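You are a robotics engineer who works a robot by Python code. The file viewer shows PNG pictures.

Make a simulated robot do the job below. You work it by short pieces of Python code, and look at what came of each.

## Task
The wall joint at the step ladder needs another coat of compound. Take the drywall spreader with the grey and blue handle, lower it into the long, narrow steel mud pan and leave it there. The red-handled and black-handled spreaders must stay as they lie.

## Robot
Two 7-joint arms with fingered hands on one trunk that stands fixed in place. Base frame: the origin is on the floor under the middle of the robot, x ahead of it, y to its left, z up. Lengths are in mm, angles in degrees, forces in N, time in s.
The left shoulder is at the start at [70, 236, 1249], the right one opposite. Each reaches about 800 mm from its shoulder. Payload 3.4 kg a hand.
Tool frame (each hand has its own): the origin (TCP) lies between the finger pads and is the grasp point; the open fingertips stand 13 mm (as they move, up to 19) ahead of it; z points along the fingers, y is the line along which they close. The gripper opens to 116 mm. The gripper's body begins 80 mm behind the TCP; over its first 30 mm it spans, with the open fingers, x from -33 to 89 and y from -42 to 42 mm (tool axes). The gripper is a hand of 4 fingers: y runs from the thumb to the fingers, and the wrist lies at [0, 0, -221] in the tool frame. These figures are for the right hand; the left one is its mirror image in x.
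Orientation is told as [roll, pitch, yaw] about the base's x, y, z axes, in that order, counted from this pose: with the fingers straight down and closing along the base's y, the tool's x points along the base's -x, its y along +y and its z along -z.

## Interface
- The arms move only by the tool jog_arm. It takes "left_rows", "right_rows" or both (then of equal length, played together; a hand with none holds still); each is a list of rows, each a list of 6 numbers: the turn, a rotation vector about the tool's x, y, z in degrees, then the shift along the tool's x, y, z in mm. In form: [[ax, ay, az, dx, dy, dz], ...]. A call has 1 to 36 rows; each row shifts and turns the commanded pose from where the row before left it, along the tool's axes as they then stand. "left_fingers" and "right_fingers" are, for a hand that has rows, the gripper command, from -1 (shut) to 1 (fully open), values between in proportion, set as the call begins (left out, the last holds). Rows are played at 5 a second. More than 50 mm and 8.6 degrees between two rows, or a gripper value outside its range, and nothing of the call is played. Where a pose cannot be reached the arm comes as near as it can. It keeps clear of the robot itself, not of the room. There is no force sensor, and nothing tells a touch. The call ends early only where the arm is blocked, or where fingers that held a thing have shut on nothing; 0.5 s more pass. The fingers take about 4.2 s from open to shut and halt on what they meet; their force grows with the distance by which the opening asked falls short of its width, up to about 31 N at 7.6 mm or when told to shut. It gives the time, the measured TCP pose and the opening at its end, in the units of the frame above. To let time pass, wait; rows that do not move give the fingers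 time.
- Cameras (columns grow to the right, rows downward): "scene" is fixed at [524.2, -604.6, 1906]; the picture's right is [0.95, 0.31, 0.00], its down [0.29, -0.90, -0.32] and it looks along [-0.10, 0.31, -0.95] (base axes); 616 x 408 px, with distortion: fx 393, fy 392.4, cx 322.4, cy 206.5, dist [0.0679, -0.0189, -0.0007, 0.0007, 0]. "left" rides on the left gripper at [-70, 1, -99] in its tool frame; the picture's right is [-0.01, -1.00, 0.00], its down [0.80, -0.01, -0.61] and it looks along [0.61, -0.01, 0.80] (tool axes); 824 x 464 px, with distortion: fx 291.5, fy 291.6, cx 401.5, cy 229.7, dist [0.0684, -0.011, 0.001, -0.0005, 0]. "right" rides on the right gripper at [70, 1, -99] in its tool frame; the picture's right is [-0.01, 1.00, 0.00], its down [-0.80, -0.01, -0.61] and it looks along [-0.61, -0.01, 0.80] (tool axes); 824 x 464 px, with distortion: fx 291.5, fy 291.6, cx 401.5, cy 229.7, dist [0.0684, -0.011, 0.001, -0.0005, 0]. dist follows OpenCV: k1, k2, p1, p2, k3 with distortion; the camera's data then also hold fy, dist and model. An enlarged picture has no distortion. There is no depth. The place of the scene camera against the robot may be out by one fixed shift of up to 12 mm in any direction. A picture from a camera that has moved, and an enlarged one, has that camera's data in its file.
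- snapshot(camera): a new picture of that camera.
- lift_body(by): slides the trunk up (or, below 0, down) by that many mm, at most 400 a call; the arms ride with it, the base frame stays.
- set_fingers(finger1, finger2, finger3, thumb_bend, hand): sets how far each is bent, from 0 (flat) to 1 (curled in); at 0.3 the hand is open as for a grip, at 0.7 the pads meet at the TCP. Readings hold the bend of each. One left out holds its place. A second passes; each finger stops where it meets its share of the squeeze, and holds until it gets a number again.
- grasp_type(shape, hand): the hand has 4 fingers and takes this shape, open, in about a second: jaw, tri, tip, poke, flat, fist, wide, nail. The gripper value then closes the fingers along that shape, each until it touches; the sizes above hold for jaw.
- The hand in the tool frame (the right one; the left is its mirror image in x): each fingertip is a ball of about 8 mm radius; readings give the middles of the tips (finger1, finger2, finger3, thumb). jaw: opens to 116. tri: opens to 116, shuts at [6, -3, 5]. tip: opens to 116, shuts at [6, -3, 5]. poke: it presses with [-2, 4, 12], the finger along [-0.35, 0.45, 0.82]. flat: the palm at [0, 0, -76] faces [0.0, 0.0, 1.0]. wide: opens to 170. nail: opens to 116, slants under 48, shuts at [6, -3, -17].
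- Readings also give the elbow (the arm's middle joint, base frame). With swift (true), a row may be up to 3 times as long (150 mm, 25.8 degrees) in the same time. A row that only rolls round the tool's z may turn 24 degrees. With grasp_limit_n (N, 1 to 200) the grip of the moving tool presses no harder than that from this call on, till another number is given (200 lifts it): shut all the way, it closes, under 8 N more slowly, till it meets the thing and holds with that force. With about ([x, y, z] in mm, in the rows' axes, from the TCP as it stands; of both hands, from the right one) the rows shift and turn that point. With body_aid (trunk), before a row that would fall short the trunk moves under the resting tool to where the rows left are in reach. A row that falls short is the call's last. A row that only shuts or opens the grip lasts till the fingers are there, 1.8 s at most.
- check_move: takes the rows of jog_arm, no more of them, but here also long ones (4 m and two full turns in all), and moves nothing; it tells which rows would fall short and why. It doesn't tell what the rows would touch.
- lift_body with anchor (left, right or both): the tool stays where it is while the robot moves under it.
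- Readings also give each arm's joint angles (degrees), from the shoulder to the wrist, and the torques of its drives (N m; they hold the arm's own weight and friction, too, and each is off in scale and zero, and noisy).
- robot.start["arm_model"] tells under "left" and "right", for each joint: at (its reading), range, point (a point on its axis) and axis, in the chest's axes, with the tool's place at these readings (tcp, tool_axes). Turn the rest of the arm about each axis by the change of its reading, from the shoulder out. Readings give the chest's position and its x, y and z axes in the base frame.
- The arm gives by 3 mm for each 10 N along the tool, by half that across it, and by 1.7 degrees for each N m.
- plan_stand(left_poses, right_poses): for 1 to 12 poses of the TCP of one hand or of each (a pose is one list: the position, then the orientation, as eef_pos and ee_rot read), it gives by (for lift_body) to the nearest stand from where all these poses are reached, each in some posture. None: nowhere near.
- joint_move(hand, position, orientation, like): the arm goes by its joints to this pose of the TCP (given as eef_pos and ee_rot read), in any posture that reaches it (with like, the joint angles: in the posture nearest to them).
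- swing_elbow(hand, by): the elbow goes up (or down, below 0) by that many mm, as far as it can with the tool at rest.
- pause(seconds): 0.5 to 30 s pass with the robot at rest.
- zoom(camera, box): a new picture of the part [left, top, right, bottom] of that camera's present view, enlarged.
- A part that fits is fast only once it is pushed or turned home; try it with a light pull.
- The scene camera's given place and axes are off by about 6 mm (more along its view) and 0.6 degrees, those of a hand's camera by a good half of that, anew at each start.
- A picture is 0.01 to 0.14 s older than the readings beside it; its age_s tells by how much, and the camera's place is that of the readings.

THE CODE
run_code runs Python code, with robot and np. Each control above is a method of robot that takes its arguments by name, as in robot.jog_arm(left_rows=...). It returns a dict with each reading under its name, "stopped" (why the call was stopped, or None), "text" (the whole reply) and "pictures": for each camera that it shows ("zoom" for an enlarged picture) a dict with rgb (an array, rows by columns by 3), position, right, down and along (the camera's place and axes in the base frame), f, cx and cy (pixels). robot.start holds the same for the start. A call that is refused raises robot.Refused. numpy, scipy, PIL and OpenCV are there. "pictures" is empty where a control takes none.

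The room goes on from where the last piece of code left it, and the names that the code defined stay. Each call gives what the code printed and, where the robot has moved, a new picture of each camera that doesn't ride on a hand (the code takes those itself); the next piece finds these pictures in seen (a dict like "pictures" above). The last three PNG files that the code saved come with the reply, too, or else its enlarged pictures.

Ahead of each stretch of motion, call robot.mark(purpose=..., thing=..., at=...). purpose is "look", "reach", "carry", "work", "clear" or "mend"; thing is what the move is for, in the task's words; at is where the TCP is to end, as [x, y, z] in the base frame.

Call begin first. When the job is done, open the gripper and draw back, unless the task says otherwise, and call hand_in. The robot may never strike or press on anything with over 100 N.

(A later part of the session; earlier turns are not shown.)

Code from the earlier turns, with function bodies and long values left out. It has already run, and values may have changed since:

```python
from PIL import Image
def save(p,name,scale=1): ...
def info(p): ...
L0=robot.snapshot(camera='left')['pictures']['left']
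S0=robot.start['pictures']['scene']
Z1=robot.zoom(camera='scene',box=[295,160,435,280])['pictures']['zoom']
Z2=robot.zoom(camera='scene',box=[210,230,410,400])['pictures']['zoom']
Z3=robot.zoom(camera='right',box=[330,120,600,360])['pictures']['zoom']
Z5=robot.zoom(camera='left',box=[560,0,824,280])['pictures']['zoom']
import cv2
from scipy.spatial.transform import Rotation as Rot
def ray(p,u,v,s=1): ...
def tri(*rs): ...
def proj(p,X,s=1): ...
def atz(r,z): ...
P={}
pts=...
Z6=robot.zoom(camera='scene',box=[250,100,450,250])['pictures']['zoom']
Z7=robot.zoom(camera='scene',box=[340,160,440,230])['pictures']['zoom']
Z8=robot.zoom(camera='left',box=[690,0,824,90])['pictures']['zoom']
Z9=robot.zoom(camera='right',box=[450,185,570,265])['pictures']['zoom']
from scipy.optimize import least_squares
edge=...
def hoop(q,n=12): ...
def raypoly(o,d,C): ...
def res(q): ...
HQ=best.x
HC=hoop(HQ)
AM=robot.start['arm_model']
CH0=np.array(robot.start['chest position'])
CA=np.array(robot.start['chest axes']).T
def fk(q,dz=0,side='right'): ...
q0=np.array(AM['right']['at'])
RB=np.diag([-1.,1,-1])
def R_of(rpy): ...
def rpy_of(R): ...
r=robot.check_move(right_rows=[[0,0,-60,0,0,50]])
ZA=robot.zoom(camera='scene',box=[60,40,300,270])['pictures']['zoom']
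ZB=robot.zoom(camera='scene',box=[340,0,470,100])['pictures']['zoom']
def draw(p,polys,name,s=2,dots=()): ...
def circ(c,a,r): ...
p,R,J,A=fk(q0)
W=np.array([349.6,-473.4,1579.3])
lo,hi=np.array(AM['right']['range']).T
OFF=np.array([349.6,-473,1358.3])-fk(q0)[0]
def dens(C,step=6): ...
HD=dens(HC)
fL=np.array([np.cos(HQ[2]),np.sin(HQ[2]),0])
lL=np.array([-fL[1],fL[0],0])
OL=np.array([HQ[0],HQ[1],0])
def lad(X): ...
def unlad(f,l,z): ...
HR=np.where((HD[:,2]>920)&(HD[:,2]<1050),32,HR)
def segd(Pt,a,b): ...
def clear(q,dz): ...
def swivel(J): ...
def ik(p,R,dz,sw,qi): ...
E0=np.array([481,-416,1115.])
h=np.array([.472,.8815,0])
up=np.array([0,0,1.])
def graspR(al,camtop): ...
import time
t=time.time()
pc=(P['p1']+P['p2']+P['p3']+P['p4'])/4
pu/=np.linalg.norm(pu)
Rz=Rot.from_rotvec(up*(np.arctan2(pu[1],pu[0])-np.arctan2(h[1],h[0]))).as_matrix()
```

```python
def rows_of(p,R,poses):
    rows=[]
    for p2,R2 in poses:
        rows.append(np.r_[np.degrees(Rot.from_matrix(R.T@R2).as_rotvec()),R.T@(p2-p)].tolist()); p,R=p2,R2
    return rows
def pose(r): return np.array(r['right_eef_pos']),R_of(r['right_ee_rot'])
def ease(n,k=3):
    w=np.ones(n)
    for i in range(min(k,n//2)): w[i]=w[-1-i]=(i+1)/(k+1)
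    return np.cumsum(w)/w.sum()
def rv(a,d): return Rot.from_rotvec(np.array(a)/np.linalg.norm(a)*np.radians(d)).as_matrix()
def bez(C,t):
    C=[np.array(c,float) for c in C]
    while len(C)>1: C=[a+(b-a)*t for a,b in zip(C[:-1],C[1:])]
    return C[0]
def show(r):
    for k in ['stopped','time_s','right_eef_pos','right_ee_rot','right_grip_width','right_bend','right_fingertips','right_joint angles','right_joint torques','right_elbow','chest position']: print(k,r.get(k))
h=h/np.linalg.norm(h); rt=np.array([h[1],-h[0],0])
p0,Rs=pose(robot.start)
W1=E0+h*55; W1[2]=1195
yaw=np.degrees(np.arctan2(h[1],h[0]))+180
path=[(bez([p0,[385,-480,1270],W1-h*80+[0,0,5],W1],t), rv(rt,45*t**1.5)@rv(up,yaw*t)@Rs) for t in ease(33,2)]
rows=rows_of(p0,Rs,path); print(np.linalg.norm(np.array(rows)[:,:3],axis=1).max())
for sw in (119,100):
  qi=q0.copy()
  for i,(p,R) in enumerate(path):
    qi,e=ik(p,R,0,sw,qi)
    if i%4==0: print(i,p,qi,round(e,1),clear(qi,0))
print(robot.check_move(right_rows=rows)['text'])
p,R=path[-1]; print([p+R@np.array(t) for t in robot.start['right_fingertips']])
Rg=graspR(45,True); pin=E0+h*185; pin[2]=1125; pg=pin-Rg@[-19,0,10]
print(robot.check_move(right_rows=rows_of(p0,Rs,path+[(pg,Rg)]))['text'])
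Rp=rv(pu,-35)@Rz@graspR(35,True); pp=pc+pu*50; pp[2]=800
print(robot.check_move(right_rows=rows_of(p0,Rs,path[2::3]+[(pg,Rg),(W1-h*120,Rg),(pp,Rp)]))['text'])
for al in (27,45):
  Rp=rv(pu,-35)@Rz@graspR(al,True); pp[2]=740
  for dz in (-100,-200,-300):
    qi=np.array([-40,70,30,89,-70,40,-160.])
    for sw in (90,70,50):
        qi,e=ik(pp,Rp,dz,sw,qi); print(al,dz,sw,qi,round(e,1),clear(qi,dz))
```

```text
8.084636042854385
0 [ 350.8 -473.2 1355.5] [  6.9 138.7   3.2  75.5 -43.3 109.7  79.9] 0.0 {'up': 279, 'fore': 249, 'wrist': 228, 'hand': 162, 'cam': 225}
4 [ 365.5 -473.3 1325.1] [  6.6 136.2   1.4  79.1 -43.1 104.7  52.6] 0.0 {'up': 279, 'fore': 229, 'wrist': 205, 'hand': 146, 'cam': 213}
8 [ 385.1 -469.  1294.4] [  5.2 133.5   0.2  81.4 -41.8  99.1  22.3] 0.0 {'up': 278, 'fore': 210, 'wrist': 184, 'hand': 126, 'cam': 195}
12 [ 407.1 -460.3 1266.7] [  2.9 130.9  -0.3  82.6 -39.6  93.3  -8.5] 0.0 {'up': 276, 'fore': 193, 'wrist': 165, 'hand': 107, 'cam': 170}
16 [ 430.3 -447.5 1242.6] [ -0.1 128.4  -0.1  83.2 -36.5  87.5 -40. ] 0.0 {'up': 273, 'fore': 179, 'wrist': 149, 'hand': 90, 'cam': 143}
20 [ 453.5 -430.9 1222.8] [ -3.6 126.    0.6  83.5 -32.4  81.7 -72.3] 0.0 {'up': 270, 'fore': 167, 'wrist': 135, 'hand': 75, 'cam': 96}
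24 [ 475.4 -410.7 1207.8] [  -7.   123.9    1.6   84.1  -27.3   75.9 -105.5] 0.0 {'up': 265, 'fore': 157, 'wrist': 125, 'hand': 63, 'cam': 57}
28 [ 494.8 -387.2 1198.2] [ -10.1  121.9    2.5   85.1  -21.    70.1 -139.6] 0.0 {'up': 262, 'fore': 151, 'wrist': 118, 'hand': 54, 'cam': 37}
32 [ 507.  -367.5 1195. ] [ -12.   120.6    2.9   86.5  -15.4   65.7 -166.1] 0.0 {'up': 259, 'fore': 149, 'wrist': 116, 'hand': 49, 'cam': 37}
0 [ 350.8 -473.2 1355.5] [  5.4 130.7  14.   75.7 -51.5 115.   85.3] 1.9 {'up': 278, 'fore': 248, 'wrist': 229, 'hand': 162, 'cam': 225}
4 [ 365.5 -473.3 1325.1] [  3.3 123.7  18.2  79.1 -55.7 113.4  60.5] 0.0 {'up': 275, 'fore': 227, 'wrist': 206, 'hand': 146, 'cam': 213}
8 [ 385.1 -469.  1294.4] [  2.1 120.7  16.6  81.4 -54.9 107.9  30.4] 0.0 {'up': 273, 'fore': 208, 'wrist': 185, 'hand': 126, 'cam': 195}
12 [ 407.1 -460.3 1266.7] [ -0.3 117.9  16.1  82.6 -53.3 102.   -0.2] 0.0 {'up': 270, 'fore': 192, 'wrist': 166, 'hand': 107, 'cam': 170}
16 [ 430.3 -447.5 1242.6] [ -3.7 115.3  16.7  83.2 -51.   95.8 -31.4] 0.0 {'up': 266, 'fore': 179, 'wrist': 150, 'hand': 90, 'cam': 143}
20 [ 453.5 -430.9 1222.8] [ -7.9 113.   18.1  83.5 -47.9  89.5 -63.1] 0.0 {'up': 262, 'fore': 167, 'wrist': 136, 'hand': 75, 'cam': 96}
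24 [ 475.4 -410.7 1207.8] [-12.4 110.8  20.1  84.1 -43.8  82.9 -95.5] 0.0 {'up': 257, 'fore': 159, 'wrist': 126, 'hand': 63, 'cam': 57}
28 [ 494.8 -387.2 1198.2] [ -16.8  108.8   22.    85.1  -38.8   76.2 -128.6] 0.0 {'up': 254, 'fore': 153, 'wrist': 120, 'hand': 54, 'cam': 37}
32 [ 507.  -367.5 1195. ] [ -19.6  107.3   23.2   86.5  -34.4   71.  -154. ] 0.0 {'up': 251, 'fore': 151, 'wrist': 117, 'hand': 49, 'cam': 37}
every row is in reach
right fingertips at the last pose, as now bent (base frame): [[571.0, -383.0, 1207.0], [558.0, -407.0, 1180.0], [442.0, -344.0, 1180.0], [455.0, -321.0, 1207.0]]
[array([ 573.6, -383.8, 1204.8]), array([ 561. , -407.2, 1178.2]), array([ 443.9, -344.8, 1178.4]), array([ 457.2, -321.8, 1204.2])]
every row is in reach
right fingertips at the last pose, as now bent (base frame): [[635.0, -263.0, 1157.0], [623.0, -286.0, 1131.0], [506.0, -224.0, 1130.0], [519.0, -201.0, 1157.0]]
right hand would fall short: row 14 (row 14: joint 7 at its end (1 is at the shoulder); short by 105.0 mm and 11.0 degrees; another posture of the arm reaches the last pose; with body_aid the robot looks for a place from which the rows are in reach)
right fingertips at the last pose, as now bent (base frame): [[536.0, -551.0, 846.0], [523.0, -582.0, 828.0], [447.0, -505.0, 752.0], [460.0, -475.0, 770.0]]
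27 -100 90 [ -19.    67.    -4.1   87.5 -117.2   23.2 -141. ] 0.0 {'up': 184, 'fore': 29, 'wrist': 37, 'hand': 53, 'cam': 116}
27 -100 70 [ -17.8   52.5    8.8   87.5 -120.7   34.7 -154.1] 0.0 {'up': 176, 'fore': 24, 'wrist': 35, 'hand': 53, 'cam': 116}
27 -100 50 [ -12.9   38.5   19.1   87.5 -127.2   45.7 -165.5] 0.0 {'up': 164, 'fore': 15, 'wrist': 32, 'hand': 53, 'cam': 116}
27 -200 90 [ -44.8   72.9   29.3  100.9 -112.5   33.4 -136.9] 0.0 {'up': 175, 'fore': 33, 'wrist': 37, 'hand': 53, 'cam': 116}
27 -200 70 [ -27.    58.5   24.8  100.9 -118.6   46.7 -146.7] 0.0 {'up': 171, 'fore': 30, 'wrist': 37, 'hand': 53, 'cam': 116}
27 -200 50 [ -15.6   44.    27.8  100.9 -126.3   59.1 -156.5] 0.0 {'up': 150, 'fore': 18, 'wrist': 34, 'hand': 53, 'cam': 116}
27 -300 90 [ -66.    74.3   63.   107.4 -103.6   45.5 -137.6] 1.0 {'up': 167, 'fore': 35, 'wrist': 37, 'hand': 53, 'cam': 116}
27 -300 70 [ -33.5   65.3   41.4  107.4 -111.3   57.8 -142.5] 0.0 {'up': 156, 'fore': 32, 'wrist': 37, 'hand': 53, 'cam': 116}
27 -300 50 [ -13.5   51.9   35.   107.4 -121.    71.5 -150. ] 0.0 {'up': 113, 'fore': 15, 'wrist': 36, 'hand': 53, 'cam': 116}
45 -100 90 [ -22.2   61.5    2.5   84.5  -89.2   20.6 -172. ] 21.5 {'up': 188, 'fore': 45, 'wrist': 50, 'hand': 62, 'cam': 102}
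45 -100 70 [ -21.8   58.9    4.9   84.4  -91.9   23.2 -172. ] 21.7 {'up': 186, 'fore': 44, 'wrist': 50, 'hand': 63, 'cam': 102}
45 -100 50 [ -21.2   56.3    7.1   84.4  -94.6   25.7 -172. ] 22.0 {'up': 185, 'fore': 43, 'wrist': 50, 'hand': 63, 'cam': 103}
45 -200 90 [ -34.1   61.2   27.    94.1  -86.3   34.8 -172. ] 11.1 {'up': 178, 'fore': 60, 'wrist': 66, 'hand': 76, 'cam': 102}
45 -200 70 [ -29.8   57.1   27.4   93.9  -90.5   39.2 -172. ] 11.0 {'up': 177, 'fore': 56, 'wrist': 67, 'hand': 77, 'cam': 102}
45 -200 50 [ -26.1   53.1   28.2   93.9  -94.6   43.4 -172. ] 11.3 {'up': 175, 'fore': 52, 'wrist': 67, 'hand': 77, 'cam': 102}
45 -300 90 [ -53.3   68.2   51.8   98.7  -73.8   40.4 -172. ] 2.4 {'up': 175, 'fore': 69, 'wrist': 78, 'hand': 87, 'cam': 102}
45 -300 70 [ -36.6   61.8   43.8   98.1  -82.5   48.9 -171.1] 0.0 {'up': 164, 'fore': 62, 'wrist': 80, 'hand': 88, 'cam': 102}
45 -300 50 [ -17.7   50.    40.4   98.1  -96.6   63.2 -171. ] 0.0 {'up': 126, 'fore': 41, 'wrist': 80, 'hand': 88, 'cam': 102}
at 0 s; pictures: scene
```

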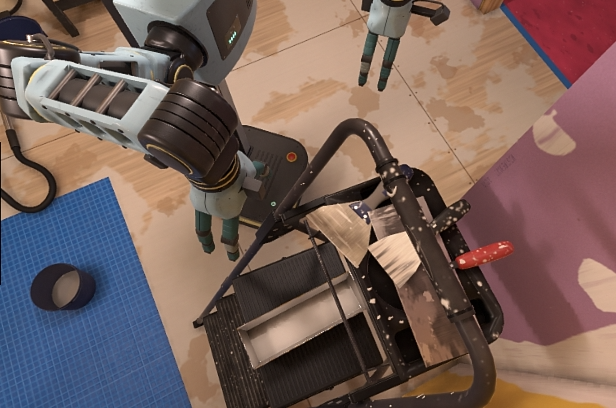

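```python
def flip(q): q=np.array(q,float); q[4]+=180; q[5]*=-1; q[6]+=180; return q
def simjoint(qa,qb,verbose=False):
    pa=fk(qa)[0]; pb=fk(qb)[0]; m={}; dev=0; zmin=1e9
    for t in np.linspace(0,1,21):
        q=qa+(qb-qa)*t; c=clear(q,0); p,R,J,A=fk(q)
        tips=np.array([p+OFF+R@np.array(x) for x in robot.start['right_fingertips']])
        c['tips']=int(min((np.linalg.norm(HD-x,axis=1)-HR).min() for x in tips)-10); c['tipz']=int(tips[:,2].min()-8)
        for k in c: m[k]=min(m.get(k,1e9),c[k])
        dev=max(dev,segd(p[None],pa,pb)[0]); zmin=min(zmin,p[2])
        if verbose: print(round(t,2),p,lad(p),c)
    return m,int(dev),int(zmin-min(pa[2],pb[2]))
for s,z,al in ((55,1195,45),(10,1200,45),(-30,1200,50),(-60,1210,55),(0,1200,60)):
    W=E0+h*s;W[2]=z
    for sw in (105,95):
        q,e=ik(W,graspR(al,True),0,sw,flip([-19.6,107.3,23.2,86.5,-34.4,71,-154]))
        print(s,z,al,sw,q,round(e,1),simjoint(q0,q))
```

```text
55 1195 45 105 [-16.1 110.7  16.4  86.4 150.5 -69.4  23. ] 0.0 ({'up': 254, 'fore': 148, 'wrist': 113, 'hand': 0, 'cam': 10, 'tips': -12, 'tipz': 1161}, 305, 0)
55 1195 45 95 [-26.  104.2  32.9  86.4 141.  -73.   28.7] 0.0 ({'up': 248, 'fore': 139, 'wrist': 105, 'hand': -18, 'cam': 0, 'tips': -19, 'tipz': 1163}, 310, 0)
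10 1200 45 105 [ -5.8 110.2   5.1  83.2 152.3 -74.6  18.1] 0.0 ({'up': 261, 'fore': 186, 'wrist': 154, 'hand': 29, 'cam': 54, 'tips': 4, 'tipz': 1164}, 305, 0)
10 1200 45 95 [-10.4 103.4  16.7  83.2 143.2 -77.9  23.6] 0.0 ({'up': 256, 'fore': 183, 'wrist': 150, 'hand': 24, 'cam': 48, 'tips': -1, 'tipz': 1166}, 308, 0)
-30 1200 50 105 [  3.5 108.5  -7.1  78.9 157.7 -78.5  10.3] 0.0 ({'up': 265, 'fore': 228, 'wrist': 201, 'hand': 42, 'cam': 103, 'tips': 21, 'tipz': 1158}, 303, -6)
-30 1200 50 95 [  5.4 101.9  -1.5  78.9 148.8 -81.2  15.8] 0.0 ({'up': 262, 'fore': 232, 'wrist': 203, 'hand': 44, 'cam': 105, 'tips': 24, 'tipz': 1162}, 304, -3)
-60 1210 55 105 [  7.8 107.7 -13.3  73.5 162.9 -83.3   5.1] 0.0 ({'up': 267, 'fore': 249, 'wrist': 226, 'hand': 52, 'cam': 122, 'tips': 35, 'tipz': 1159}, 310, -11)
-60 1210 55 95 [ 12.9 101.6 -10.4  73.5 154.1 -85.4  10.4] 0.0 ({'up': 264, 'fore': 251, 'wrist': 231, 'hand': 57, 'cam': 131, 'tips': 42, 'tipz': 1163}, 312, -9)
0 1200 60 105 [  4.6 104.5  -8.7  81.7 164.  -73.6   7.7] 0.7 ({'up': 263, 'fore': 224, 'wrist': 197, 'hand': 41, 'cam': 97, 'tips': 18, 'tipz': 1148}, 295, -11)
0 1200 60 95 [  8.1  99.2  -6.4  81.7 156.6 -75.2  12.4] 0.0 ({'up': 259, 'fore': 223, 'wrist': 202, 'hand': 44, 'cam': 102, 'tips': 23, 'tipz': 1152}, 295, -8)
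at 0 s; pictures: none, as the robot has not moved
```

```python
top=unlad(-55,0,1190)
for al,roll in ((45,0),(37,0),(37,-20),(37,-35)):
    Rp=rv(pu,roll)@Rz@graspR(al,True)
    print(al,roll,robot.check_move(right_rows=rows_of(p0,Rs,path[2::3]+[(pg,Rg),(W1,Rg),(top,Rp)]))['text'].split('\n')[0])
for al,roll,dz in ((45,-35,-350),(40,-35,-350),(37,-35,-350),(37,-35,-300),(37,-35,-400),(37,-45,-350),(30,-40,-350)):
    Rp=rv(pu,roll)@Rz@graspR(al,True); pp=pc+pu*50; pp[2]=740-dz
    print(al,roll,dz,robot.check_move(right_rows=rows_of(p0,Rs,path[2::3]+[(pg,Rg),(W1,Rg),(top,Rz@graspR(37,True)),(pp,Rp)]))['text'].split('\n')[0])
```

```text
45 0 every row is in reach
37 0 every row is in reach
37 -20 every row is in reach
37 -35 every row is in reach
45 -35 -350 every row is in reach
40 -35 -350 every row is in reach
37 -35 -350 every row is in reach
37 -35 -300 every row is in reach
37 -35 -400 every row is in reach
37 -45 -350 every row is in reach
30 -40 -350 every row is in reach
at 0 s; pictures: scene
```

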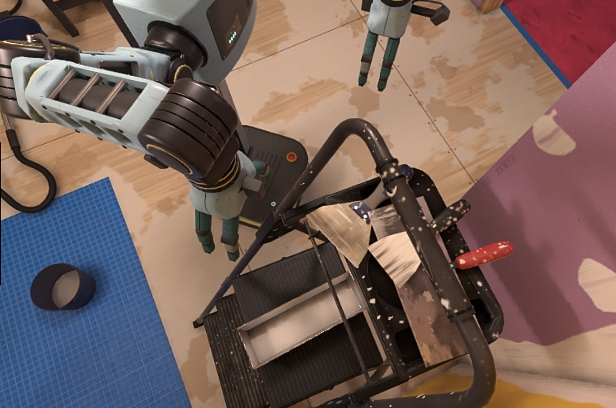

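```python
W1[2]=1190
path=[(bez([p0,[385,-480,1265],W1-h*80+[0,0,5],W1],t), rv(rt,45*t**1.5)@rv(up,yaw*t)@Rs) for t in ease(33,2)]
robot.mark(purpose='reach',thing='drywall spreader with the grey and blue handle',at=pg.tolist())
r=robot.jog_arm(right_rows=rows_of(p0,Rs,path),right_fingers=-0.08); show(r); CMD=path[-1]; print(CMD[0],rpy_of(CMD[1]))
R1=robot.snapshot(camera='right')['pictures']['right']; save(R1,'r.png',2); r1=r
Y1=robot.zoom(camera='right',box=[280,20,540,220])['pictures']['zoom']; save(Y1,'y1.png',2)
Y2=robot.zoom(camera='scene',box=[270,130,470,300])['pictures']['zoom']; save(Y2,'y2.png',2)
```

```text
stopped None
time_s 8.1
right_eef_pos [504.1, -369.2, 1192.0]
right_ee_rot [0.2, 44.8, -118.0]
right_grip_width 53.1
right_bend [0.52, 0.52, 0.52, 0.52]
right_fingertips [[19.0, 34.6, 3.7], [-18.9, 34.0, 4.1], [-18.9, -34.0, 3.5], [18.6, -34.1, 4.7]]
right_joint angles [-28.9, 102.0, 37.2, 87.4, -41.8, 73.7, -150.1]
right_joint torques [5.03, 13.49, 4.77, -1.36, 0.57, -0.19, -0.01]
right_elbow [126.0, -499.7, 1304.5]
chest position [2.3, -3.6, 1249.3]
[ 507.  -367.5 1190. ] [   0.1   45.  -118.2]
at 8 s; pictures: scene, r.png, y1.png, y2.png
```

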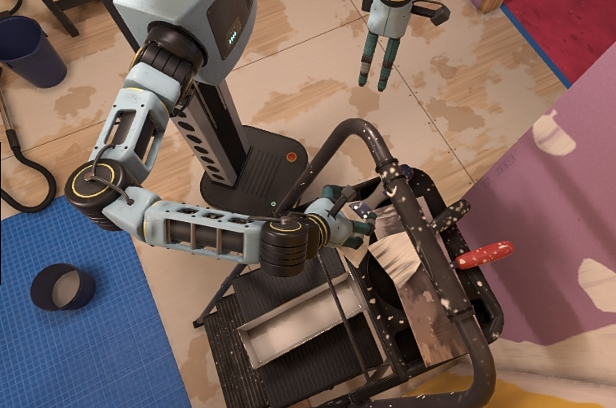

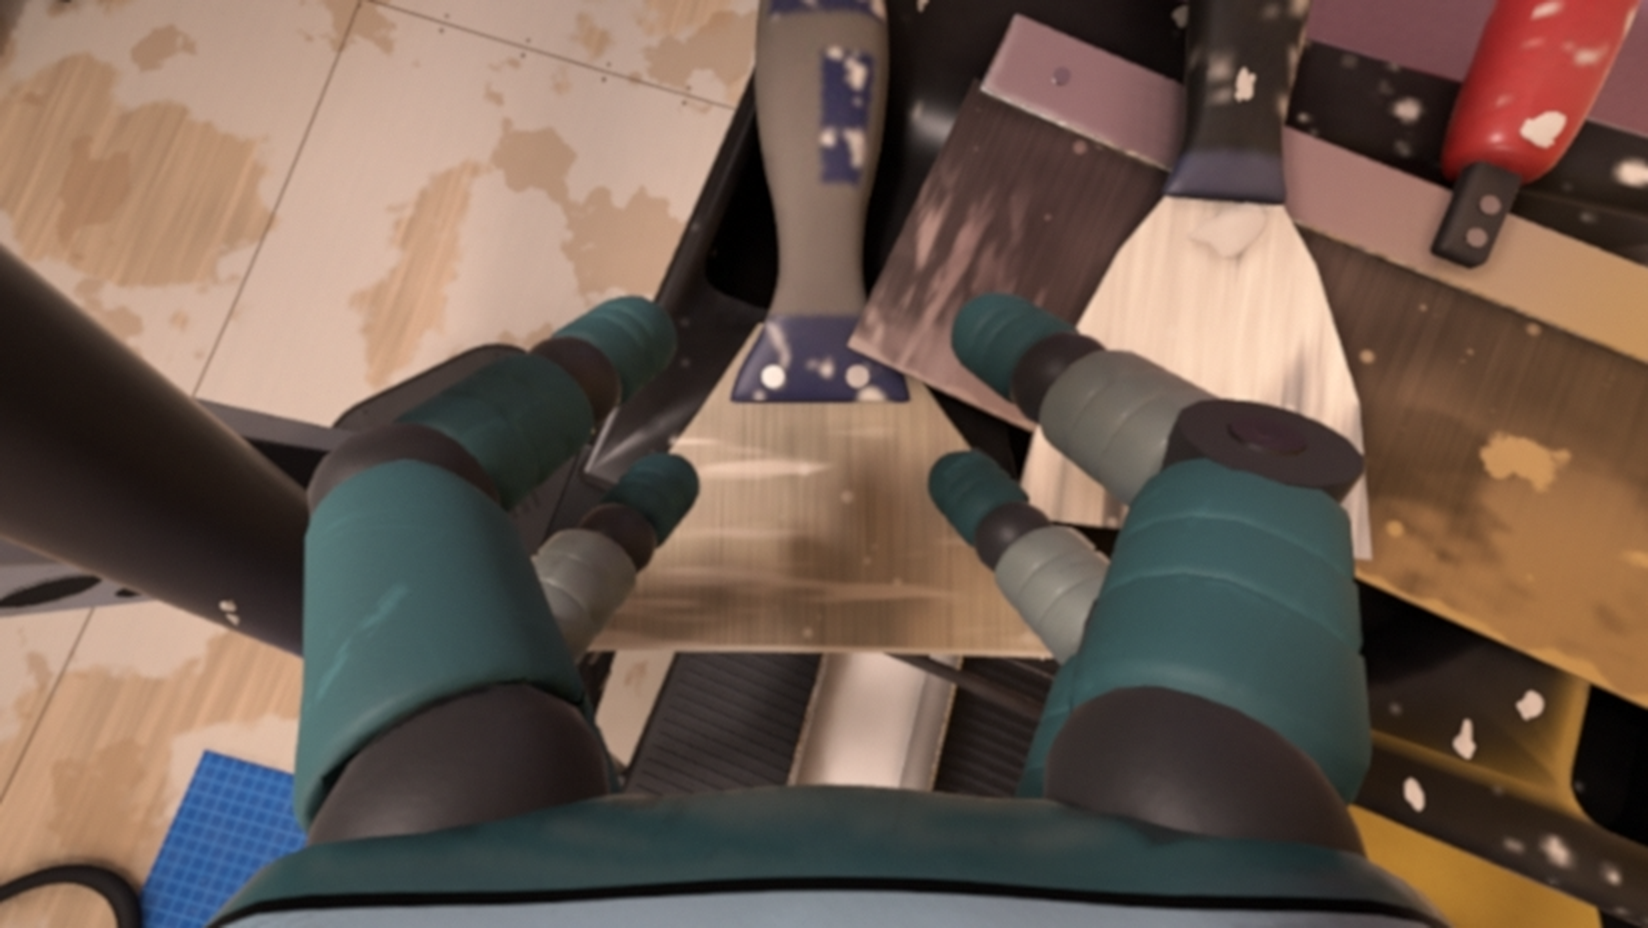

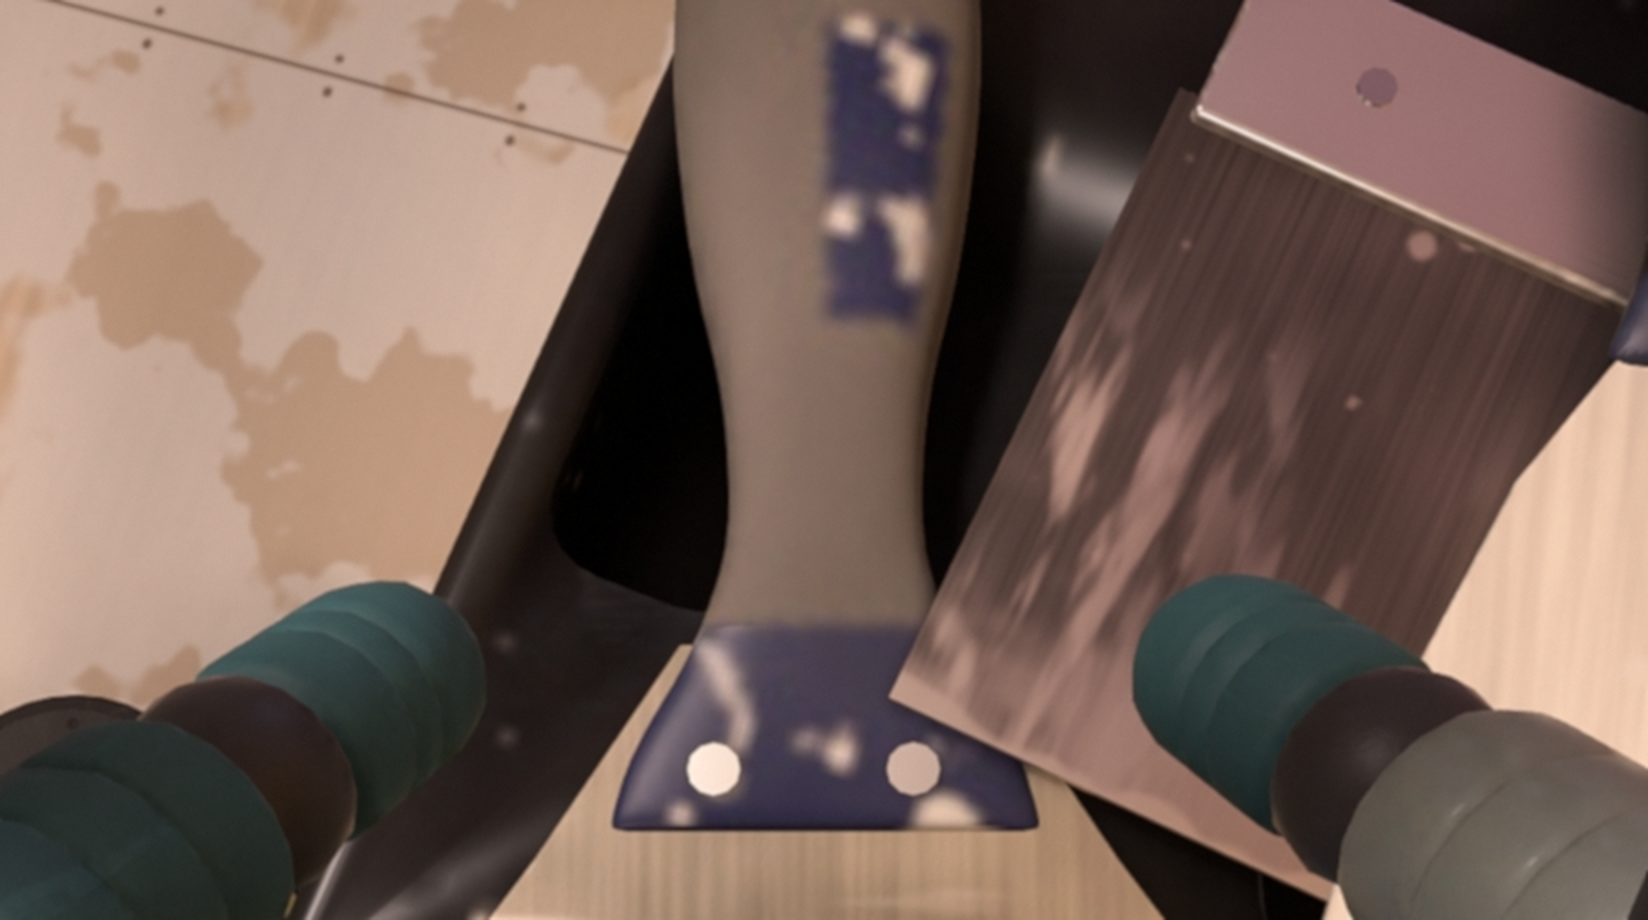

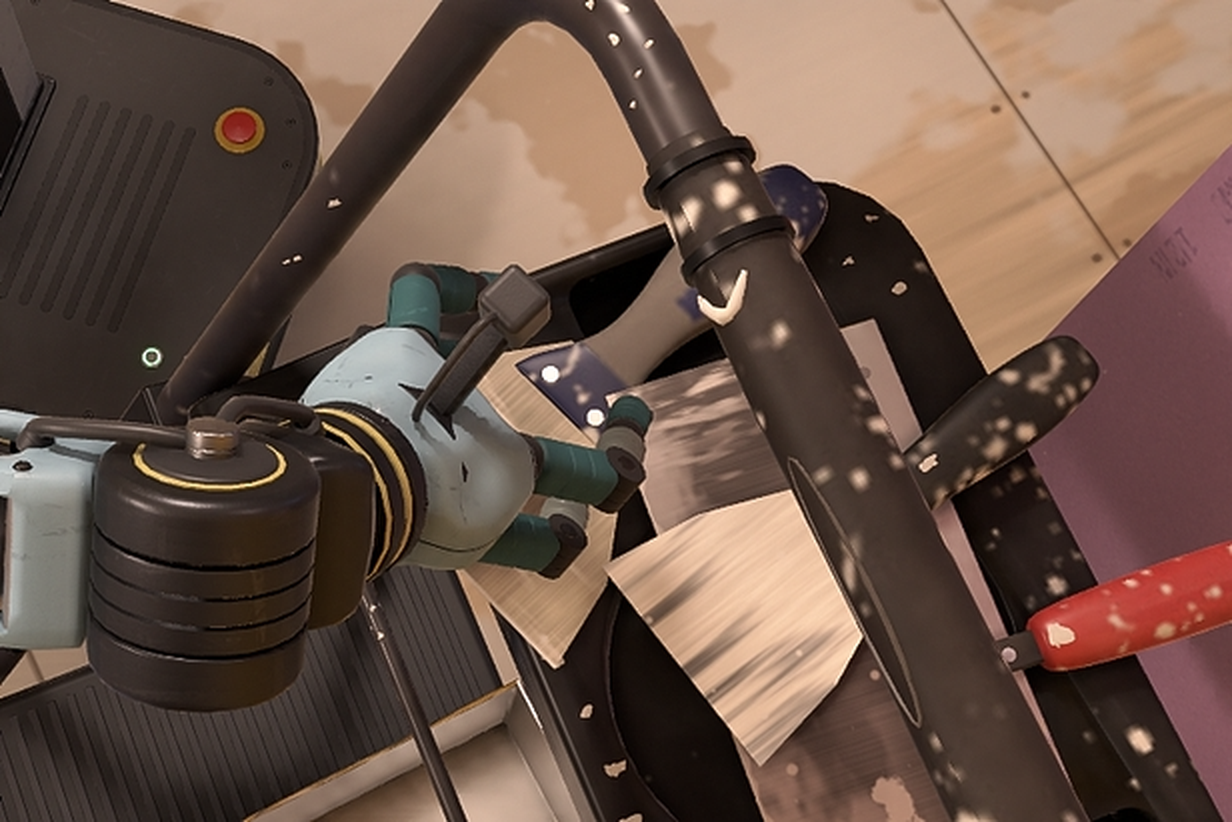

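```python
sn=robot.snapshot(camera='right'); print(sn['text']); print(info(R1))
obs={'r1':[(Z7,219,555),(Z9,772,325),(Z8,907,484),(Y1,713,769)],
'r2':[(Z7,328,660),(Z9,627,489),(Z8,1363,84),(Y1,913,769)],
'b1':[(Z7,135,534),(Z9,797,193),(Z8,698,716),(Y1,612,829)],
'b2':[(Z7,368,762),(Z9,488,546),(Y1,1040,829)],
'redc':[(Z7,354,609),(Z9,709,507),(Z8,1266,55),(Y1,888,696)],
'heel':[(Z7,273,475),(Z9,912,346),(Z8,666,404),(Y1,681,645)],
'redriv':[(Z7,981,552),(Z3,1021,617),(Y1,1377,88)],
'redc2':[(Z7,1004,422),(Z3,1084,614),(R1,1016,13)],
'bspot':[(Z7,159,799),(Z9,381,321),(Z8,1482,443),(R1,847,496)],
'bspot2':[(Z1,388,535),(Z9,142,80),(R1,808,632)],
'ts2':[(Z2,920,346),(Z3,511,522),(R1,1465,740)][:2],
'ts4':[(Z2,1007,429),(Z3,469,593),(R1,1465,740)],
'ts5':[(Z2,951,424),(Z3,453,557),(R1,1414,793)],
'ts3':[(Z2,1059,446),(Z3,473,627),(R1,1531,704)],
'rriv':[(Z1,1203,720),(Z3,765,743),(R1,1490,204)],
'blkspot':[(Z1,1089,450),(Z3,931,693),(R1,1245,84)],
'rimspot':[(Z7,321,271),(Z9,1257,295),(Y1,532,420)][1:],
'tspotA':[(Z7,179,378),(Z9,1066,162),(Y1,505,641),(Z5,1190,244)],
'tspotB':[(Z7,126,430),(Z9,968,119),(Y1,505,737),(Z5,1227,272)],
'label':[(Z7,527,375),(Z9,1015,700),(Y1,828,320)][::2],
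'tube1':[(Z6,363,457),(Z3,1113,160),(R1,227,607)],
'A':pts['A'],'A2':pts['A2'],'B':pts['B'],'blk':pts['blk'],'blk2':pts['blk2']+[(R1,1372,559)],
'p1':pts['p1'],'p2':pts['p2'],'p3':pts['p3'],'redc3':pts['redc3'],'rodspot':pts['rodspot'],
'estop':[(Z6,296,306),(Z5,87,417)],'led':[(Z6,198,568),(Z5,299,422)]}
def camid(p):
    pos=np.array(p['position'])
    if np.linalg.norm(pos-S0['position'])<1: return 0
    if np.linalg.norm(pos-L0['position'])<3: return 1
    return 2
def corr(p,c=None):
    c=(CAL if c is None else c)[camid(p)*6:][:6]
    M=np.stack([p['right'],p['down'],p['along']],1); q=dict(p)
    q['position']=np.array(p['position'])+M@c[:3]; M2=M@Rot.from_rotvec(np.radians(c[3:])).as_matrix()
    q['right'],q['down'],q['along']=M2.T; return q
def bundle():
    loc={k:[(p,np.stack([p['right'],p['down'],p['along']],1),ray(p,u,v,2)[1],camid(p)) for p,u,v in l] for k,l in obs.items()}
    sig=np.r_[6,6,9,.6,.6,.6,3,3,4,.35,.35,.35,3,3,4,.35,.35,.35]
    def f(c,out=False):
        Rc=[Rot.from_rotvec(np.radians(c[i*6+3:i*6+6])).as_matrix() for i in range(3)]; e=[];Q={}
        for k,l in loc.items():
            rs=[(np.array(p['position'])+M@c[i*6:i*6+3],M@Rc[i]@np.linalg.solve(M,d)) for p,M,d,i in l]
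            rs=[(o,d/np.linalg.norm(d)) for o,d in rs]
            X,er=tri(*rs);Q[k]=(X,er)
            for o,d in rs: e+=list(np.cross(X-o,d)/(0.3+np.linalg.norm(X-o)*0.0008))
        return Q if out else np.r_[e,c/sig]
    s=least_squares(f,np.zeros(18),loss='soft_l1'); return s.x,f(s.x,True)
CAL,Q=bundle(); print(np.round(CAL,2).tolist())
def sp(X): X=np.array(X); return np.array([(X-E0)@h,(X-E0)@rt,X[2]])
for k,(X,e) in Q.items(): print(k,X,sp(X),e)
for uv in [(675,20),(980,20),(678,130),(977,130),(693,250),(958,250),(720,380),(930,380),(728,500),(921,500),(1182,90),(1050,370),(668,62),(435,590)]:
    print(uv,sp(atz(ray(corr(Y1),*uv,2),1124)))
im=np.asarray(Y1['rgb']).astype(float)/255; Image.fromarray((im**0.45*255).astype('uint8')).resize((1648,920),Image.LANCZOS).save('g1.png')
im=np.asarray(Z5['rgb']).astype(float)/255; Image.fromarray((im**0.45*255).astype('uint8')).resize((1648,920),Image.LANCZOS).save('g2.png')
im=np.asarray(Z3['rgb']).astype(float)/255; Image.fromarray((im**0.45*255).astype('uint8')).resize((1648,920),Image.LANCZOS).save('g3.png')
```

```text
taken
{'position': [495.8, -387.3, 1310.5], 'right': [0.879, -0.477, -0.004], 'down': [-0.474, -0.871, -0.13], 'along': [0.059, 0.116, -0.991], 'f': 291.5, 'cx': 401.5, 'cy': 229.7, 'fy': 291.6, 'dist': [0.068, -0.011, 0.001, -0.0, 0.0], 'model': 'radial', 'age_s': 0.078}
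[-6.6, 4.8, 2.51, -0.05, 0.29, -0.21, 0.58, 0.96, 0.43, -0.05, -0.02, -0.19, -1.24, 0.4, 2.66, -0.34, -0.2, 0.1]
r1 [ 508.7 -337.7 1125.6] [  82.1  -12.6 1125.6] [0.1, 0.1, 0.1, 0.0]
r2 [ 532.4 -350.8 1126.4] [  81.7   14.5 1126.4] [0.1, 0.0, 0.1, 0.1]
b1 [ 492.9 -337.1 1121.3] [  75.2  -26.8 1121.3] [0.3, 0.3, 0.1, 0.3]
b2 [ 544.3 -365.5 1122.4] [  74.4   31.9 1122.4] [0.2, 0.2, 0.3]
redc [ 533.9 -341.  1128.3] [  91.1   11.3 1128.3] [0.3, 0.1, 0.1, 0.2]
heel [ 513.4 -319.4 1123.3] [ 100.5  -17.1 1123.3] [0.2, 0.1, 0.2, 0.1]
redriv [ 636.9 -297.2 1130. ] [ 178.3   81.3 1130. ] [0.3, 0.4, 0.2]
redc2 [ 634.9 -271.6 1130.4] [ 200.    67.5 1130.4] [0.2, 0.3, 0.5]
bspot [ 511.3 -382.6 1120.4] [  43.7   10.9 1120.4] [0.1, 0.2, 0.1, 0.3]
bspot2 [ 479.8 -413.9 1116.3] [   1.2   -2.  1116.3] [0.2, 0.2, 0.0]
ts2 [ 593.3 -509.3 1116.6] [ -29.2  143.  1116.6] [0.2, 0.2]
ts4 [ 634.8 -529.3 1115.9] [ -27.3  189.1 1115.9] [0.2, 0.3, 0.2]
ts5 [ 613.2 -534.4 1116.2] [ -41.9  172.5 1116.2] [0.2, 0.3, 0.2]
ts3 [ 656.1 -529.1 1116.2] [ -17.1  207.7 1116.2] [0.3, 0.3, 0.5]
rriv [ 720.8 -397.2 1130.6] [ 129.8  202.5 1130.6] [0.1, 0.4, 0.3]
blkspot [ 668.8 -332.8 1143.8] [ 162.   126.3 1143.8] [0.0, 0.0, 0.0]
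rimspot [ 510.8 -276.2 1116.9] [ 137.3  -39.7 1116.9] [0.1, 0.1]
tspotA [ 491.9 -304.2 1116.7] [ 103.7  -43.2 1116.7] [0.1, 0.2, 0.1, 0.1]
tspotB [ 485.7 -316.9 1116.7] [  89.5  -42.6 1116.7] [0.0, 0.2, 0.2, 0.1]
label [ 551.8 -290.4 1130.9] [ 144.1    3.1 1130.9] [0.6, 0.6]
tube1 [ 400.1 -348.8 1199. ] [  21.1 -103.1 1199. ] [0.2, 0.1, 0.1]
A [ 414.1 -383.4 1114.8] [  -2.9  -74.4 1114.8] [0.1, 0.1, 0.1]
A2 [ 441.7 -353.2 1118.5] [  36.8  -64.3 1118.5] [1.0, 0.9, 0.3]
B [ 547.5 -456.6 1116.6] [  -4.5   77.8 1116.6] [0.2, 0.2]
blk [ 554.5 -411.9 1124.8] [  38.3   62.9 1124.8] [0.1, 0.1]
blk2 [ 636.2 -470.9 1124.9] [  24.9  162.8 1124.9] [0.1, 0.4, 0.4]
p1 [ 295.5 -647.9  775.4] [-292.   -54.1  775.4] [0.1, 0.1]
p2 [ 375.7 -729.9  770.7] [-326.4   55.4  770.7] [0.4, 0.4]
p3 [ 540.1 -404.7  778.7] [ 37.8  46.8 778.7] [0.3, 0.3]
redc3 [ 717.9 -591.8 1117.8] [ -43.1  291.8 1117.8] [0.1, 0.1]
rodspot [ 461.  -426.9  903.3] [-19.1 -12.5 903.3] [0.7, 0.7]
estop [138.3 124.8 230.5] [ 315.  -557.4  230.5] [1.3, 1.3]
led [ 138.3 -122.2  229.6] [  97.2 -440.7  229.6] [1.3, 1.3]
(675, 20) [ 195.4  -18.2 1124. ]
(980, 20) [ 194.8   26.5 1124. ]
(678, 130) [ 177.8  -17.7 1124. ]
(977, 130) [ 177.2   25.7 1124. ]
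(693, 250) [ 159.   -15.5 1124. ]
(958, 250) [ 158.5   22.5 1124. ]
(720, 380) [ 139.1  -11.6 1124. ]
(930, 380) [ 138.7   18.1 1124. ]
(728, 500) [ 121.2  -10.5 1124. ]
(921, 500) [ 120.9   16.5 1124. ]
(1182, 90) [ 183.2   55.6 1124. ]
(1050, 370) [ 140.    35.1 1124. ]
(668, 62) [ 188.7  -19.2 1124. ]
(435, 590) [ 108.4  -51.4 1124. ]
at 8 s; pictures: g1.png, g2.png, g3.png
```

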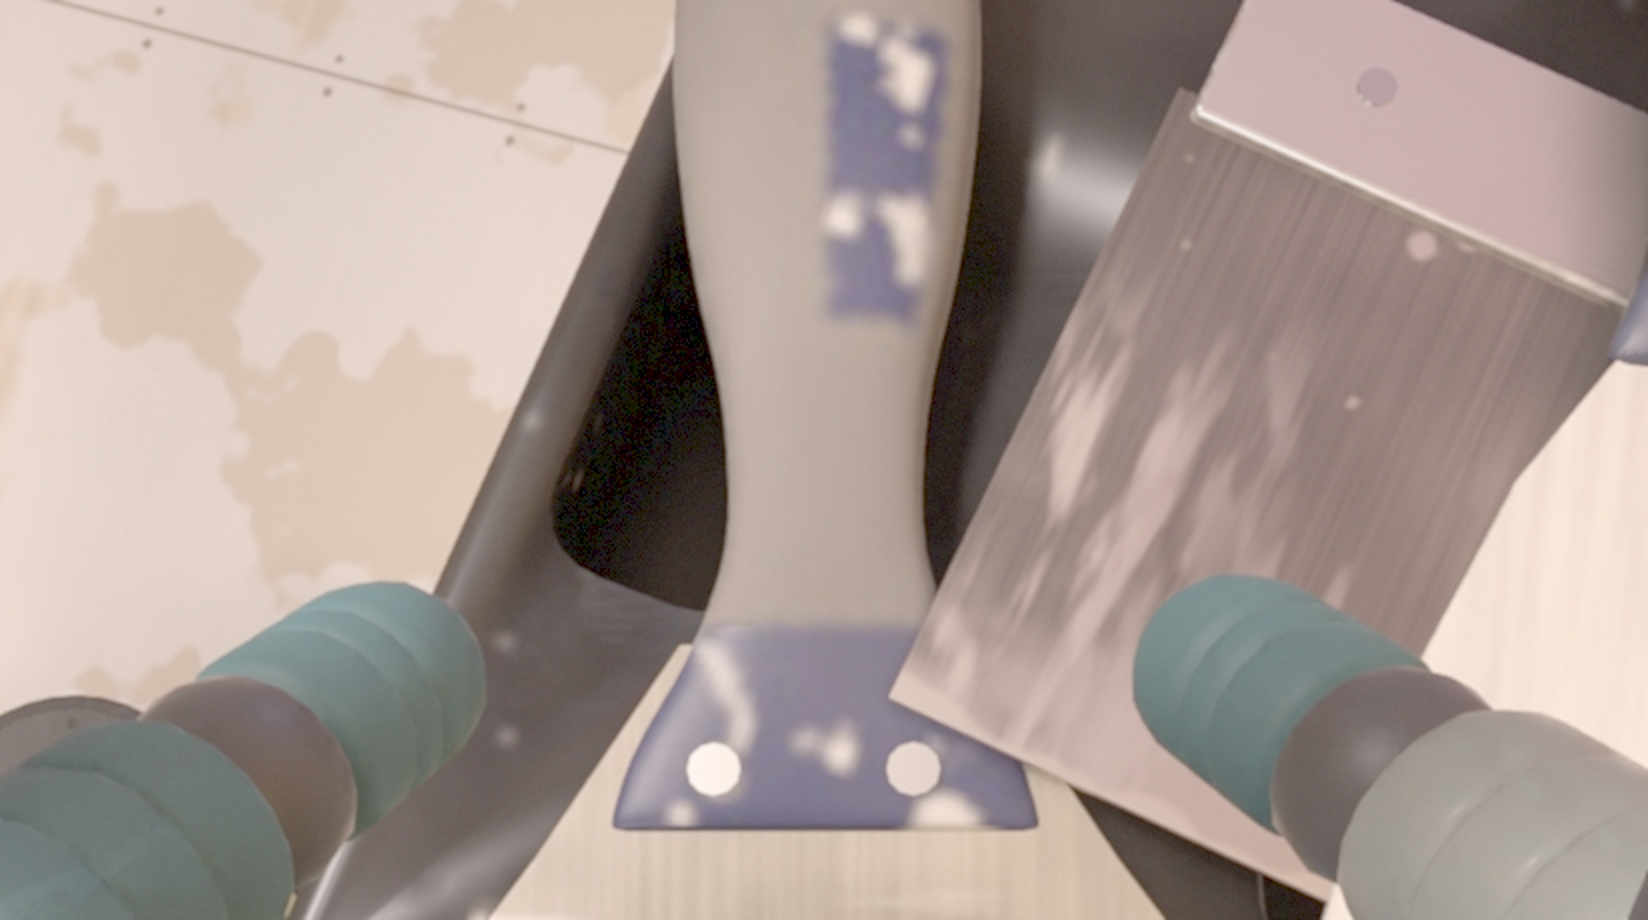

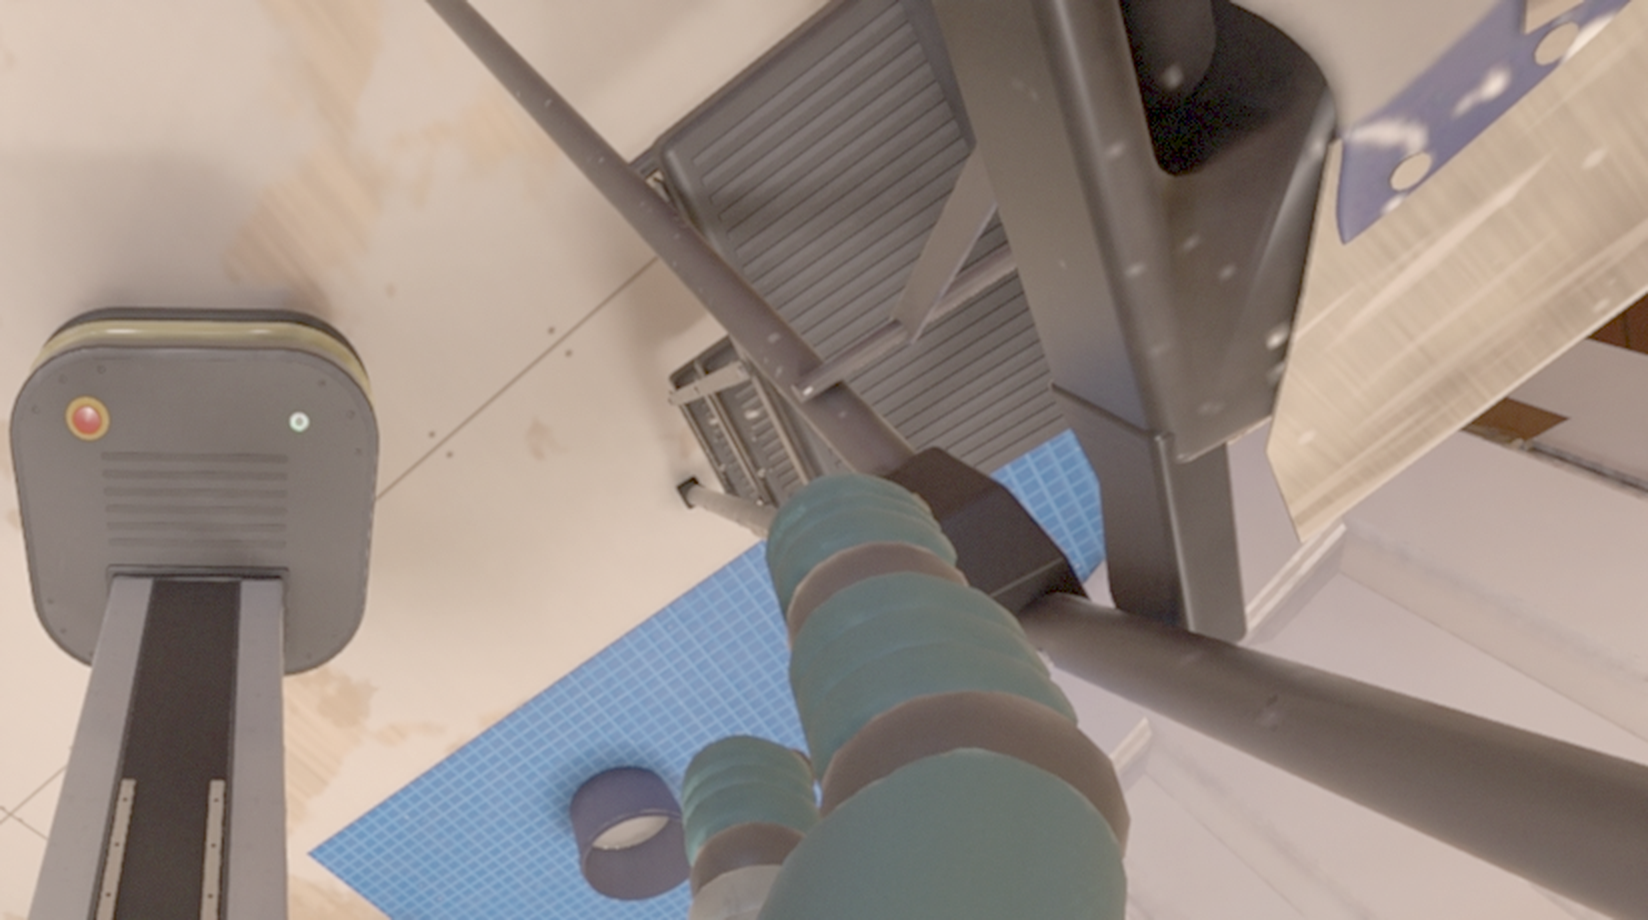

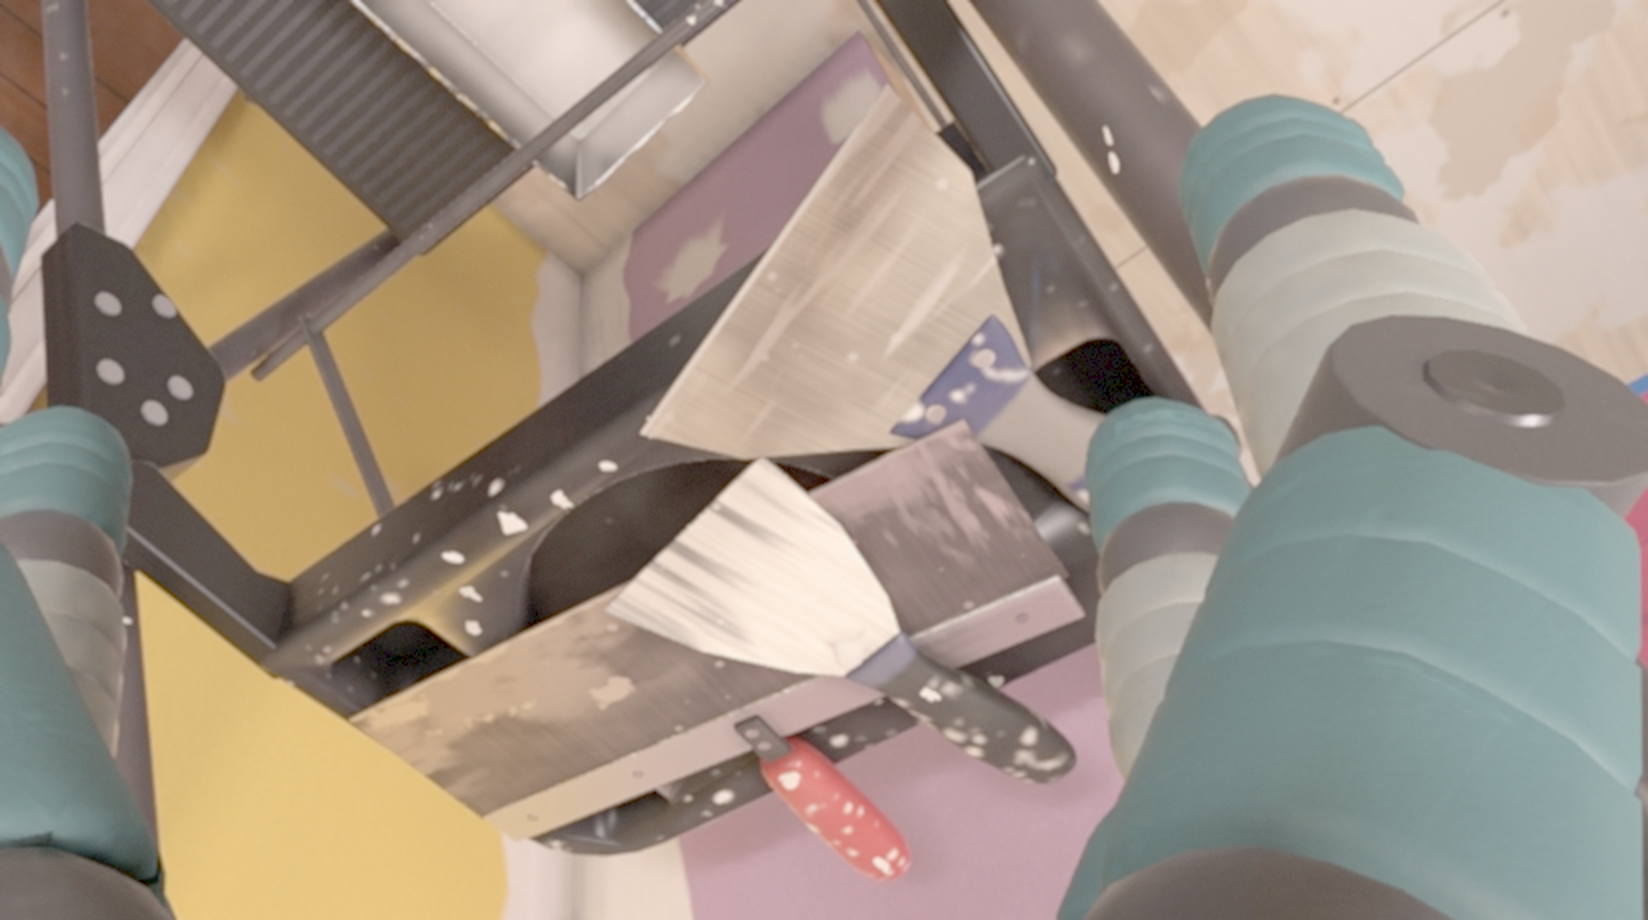

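```python
edge+= [(R1,10,255),(R1,195,400),(R1,300,487),(R1,10,535),(R1,290,650)]
rs=[ray(corr(p),u,v,2) for p,u,v in edge]
s=least_squares(res,HQ,x_scale=[10,10,.02,.02,10,10,10,1,.01],loss='soft_l1'); print(np.round(s.x,3).tolist(),s.fun)
HQ=s.x; HC=hoop(HQ); HD=dens(HC)
fL=np.array([np.cos(HQ[2]),np.sin(HQ[2]),0]); lL=np.array([-fL[1],fL[0],0]); OL=np.array([HQ[0],HQ[1],0])
HR=np.where((HD[:,2]>HQ[5]-4)&(abs(lad(HD)[:,1])<125),18,13); HR=np.where((HD[:,2]>920)&(HD[:,2]<1050),32,HR)
for uv in [(675,20),(980,20),(678,130),(977,130),(693,250),(958,250),(1182,90),(1050,370)]:
    print(uv,sp(atz(ray(corr(Y1),*uv,2),1129)))
for uv in [(790,47),(885,125),(840,75),(722,68),(830,262),(520,243),(612,440)]:
    print(uv,sp(atz(ray(corr(Z7),*uv,2),1131)))
p1,Rm=pose(r1)
print(robot.check_move(right_rows=[[0]*6])['text']); tips=[p1+Rm@np.array(t) for t in r1['right_fingertips']]; print(tips)
def unsp(s,l,z): X=E0+h*s+rt*l; X[2]=z; return X
PIN=np.array([-19,0,4.])
def gp(s,l,z,al,yw=-0.9):
    R=rv(up,yw)@graspR(al,True); return unsp(s,l,z)-R@PIN,R
print(sp(p1+Rm@PIN)); qi=np.array(r1['right_joint angles']); print(swivel(fk(qi)[2]))
for a in [(100,2,1165,46),(140,2,1156,47),(174,3,1147,48),(183,3,1138,47),(185,3,1127,45),(170,-17,1127,45),(150,-20,1145,45),(100,-20,1165,45),(50,-15,1170,45)]:
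    p,R=gp(*a); qi,e=ik(p,R,0,100,qi); print(a,qi,round(e,1),clear(qi,0))
cam=corr(R1); draw(cam,[circ(t,t-cam['position'],8) for t in tips],'d.png')
```

```text
[502.132, -527.992, 0.694, 0.447, 211.729, 1386.084, 63.533, 12.397, 0.001] [-0.1 -0.4  0.3 -0.7 -2.5  0.1  0.4 -0.2  0.4  0.7  0.2  1.   0.3  0.4
 -1.9 -1.1  0.4 -1.3  2.   0.   3.1  1.4 -0.5 -0.6 -0.5 -0.3 -0.8 -5.2
 -0.   0.6  0.3  0.2  0.4 -0.2  0.4  0.2 -0.7 -0.2 -0.6  0.4  0.3  0.5
  0.3 -0.2  0.1  0.1]
(675, 20) [ 191.   -17.7 1129. ]
(980, 20) [ 190.4   25.8 1129. ]
(678, 130) [ 173.8  -17.3 1129. ]
(977, 130) [ 173.3   24.9 1129. ]
(693, 250) [ 155.5  -15.1 1129. ]
(958, 250) [ 155.1   21.8 1129. ]
(1182, 90) [ 179.1   54.  1129. ]
(1050, 370) [ 137.1   34.1 1129. ]
(790, 47) [ 226.3   -8.2 1131. ]
(885, 125) [ 227.3   14.3 1131. ]
(840, 75) [ 228.8    1.9 1131. ]
(722, 68) [ 214.2  -14.  1131. ]
(830, 262) [ 200.    25.5 1131. ]
(520, 243) [ 162.2  -15.8 1131. ]
(612, 440) [ 146.4   21.7 1131. ]
every row is in reach
right fingertips at the last pose, as now bent (base frame): [[543.0, -369.0, 1203.0], [530.0, -393.0, 1176.0], [470.0, -360.0, 1176.0], [482.0, -336.0, 1202.0]]
[array([ 542.2, -371.3, 1202.8]), array([ 529.2, -394.5, 1175.9]), array([ 469. , -362.8, 1176.1]), array([ 481.8, -338.5, 1201.7])]
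[  41.5   -1.7 1175.8]
92.36018188030981
(100, 2, 1165, 46) [ -37.1  108.9   40.3   89.1  -37.3   63.8 -148.2] 0.0 {'up': 235, 'fore': 104, 'wrist': 68, 'hand': 41, 'cam': 27}
(140, 2, 1156, 47) [ -48.6  111.4   51.3   89.7  -39.2   59.3 -144.9] 0.0 {'up': 220, 'fore': 77, 'wrist': 43, 'hand': 37, 'cam': 45}
(174, 3, 1147, 48) [ -57.2  114.5   59.1   89.1  -40.8   55.6 -142.6] 0.0 {'up': 204, 'fore': 55, 'wrist': 28, 'hand': 36, 'cam': 70}
(183, 3, 1138, 47) [ -60.4  115.8   61.6   88.8  -42.9   54.9 -141.1] 0.0 {'up': 197, 'fore': 46, 'wrist': 27, 'hand': 35, 'cam': 77}
(185, 3, 1127, 45) [ -62.6  116.6   63.3   88.7  -45.5   55.2 -139.5] 0.0 {'up': 192, 'fore': 40, 'wrist': 28, 'hand': 35, 'cam': 84}
(170, -17, 1127, 45) [ -55.9  112.2   57.2   95.4  -46.1   54.1 -138.2] 0.0 {'up': 211, 'fore': 38, 'wrist': 25, 'hand': 17, 'cam': 60}
(150, -20, 1145, 45) [ -46.9  110.3   50.    96.1  -43.7   56.8 -139.5] 0.0 {'up': 224, 'fore': 56, 'wrist': 38, 'hand': 15, 'cam': 43}
(100, -20, 1165, 45) [ -27.3  107.4   31.8   95.5  -38.9   62.3 -145. ] 0.0 {'up': 245, 'fore': 102, 'wrist': 73, 'hand': 19, 'cam': 29}
(50, -15, 1170, 45) [ -10.9  106.    14.6   92.5  -35.6   67.7 -151.6] 0.0 {'up': 256, 'fore': 147, 'wrist': 114, 'hand': 30, 'cam': 40}
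at 8 s; pictures: scene, d.png
```

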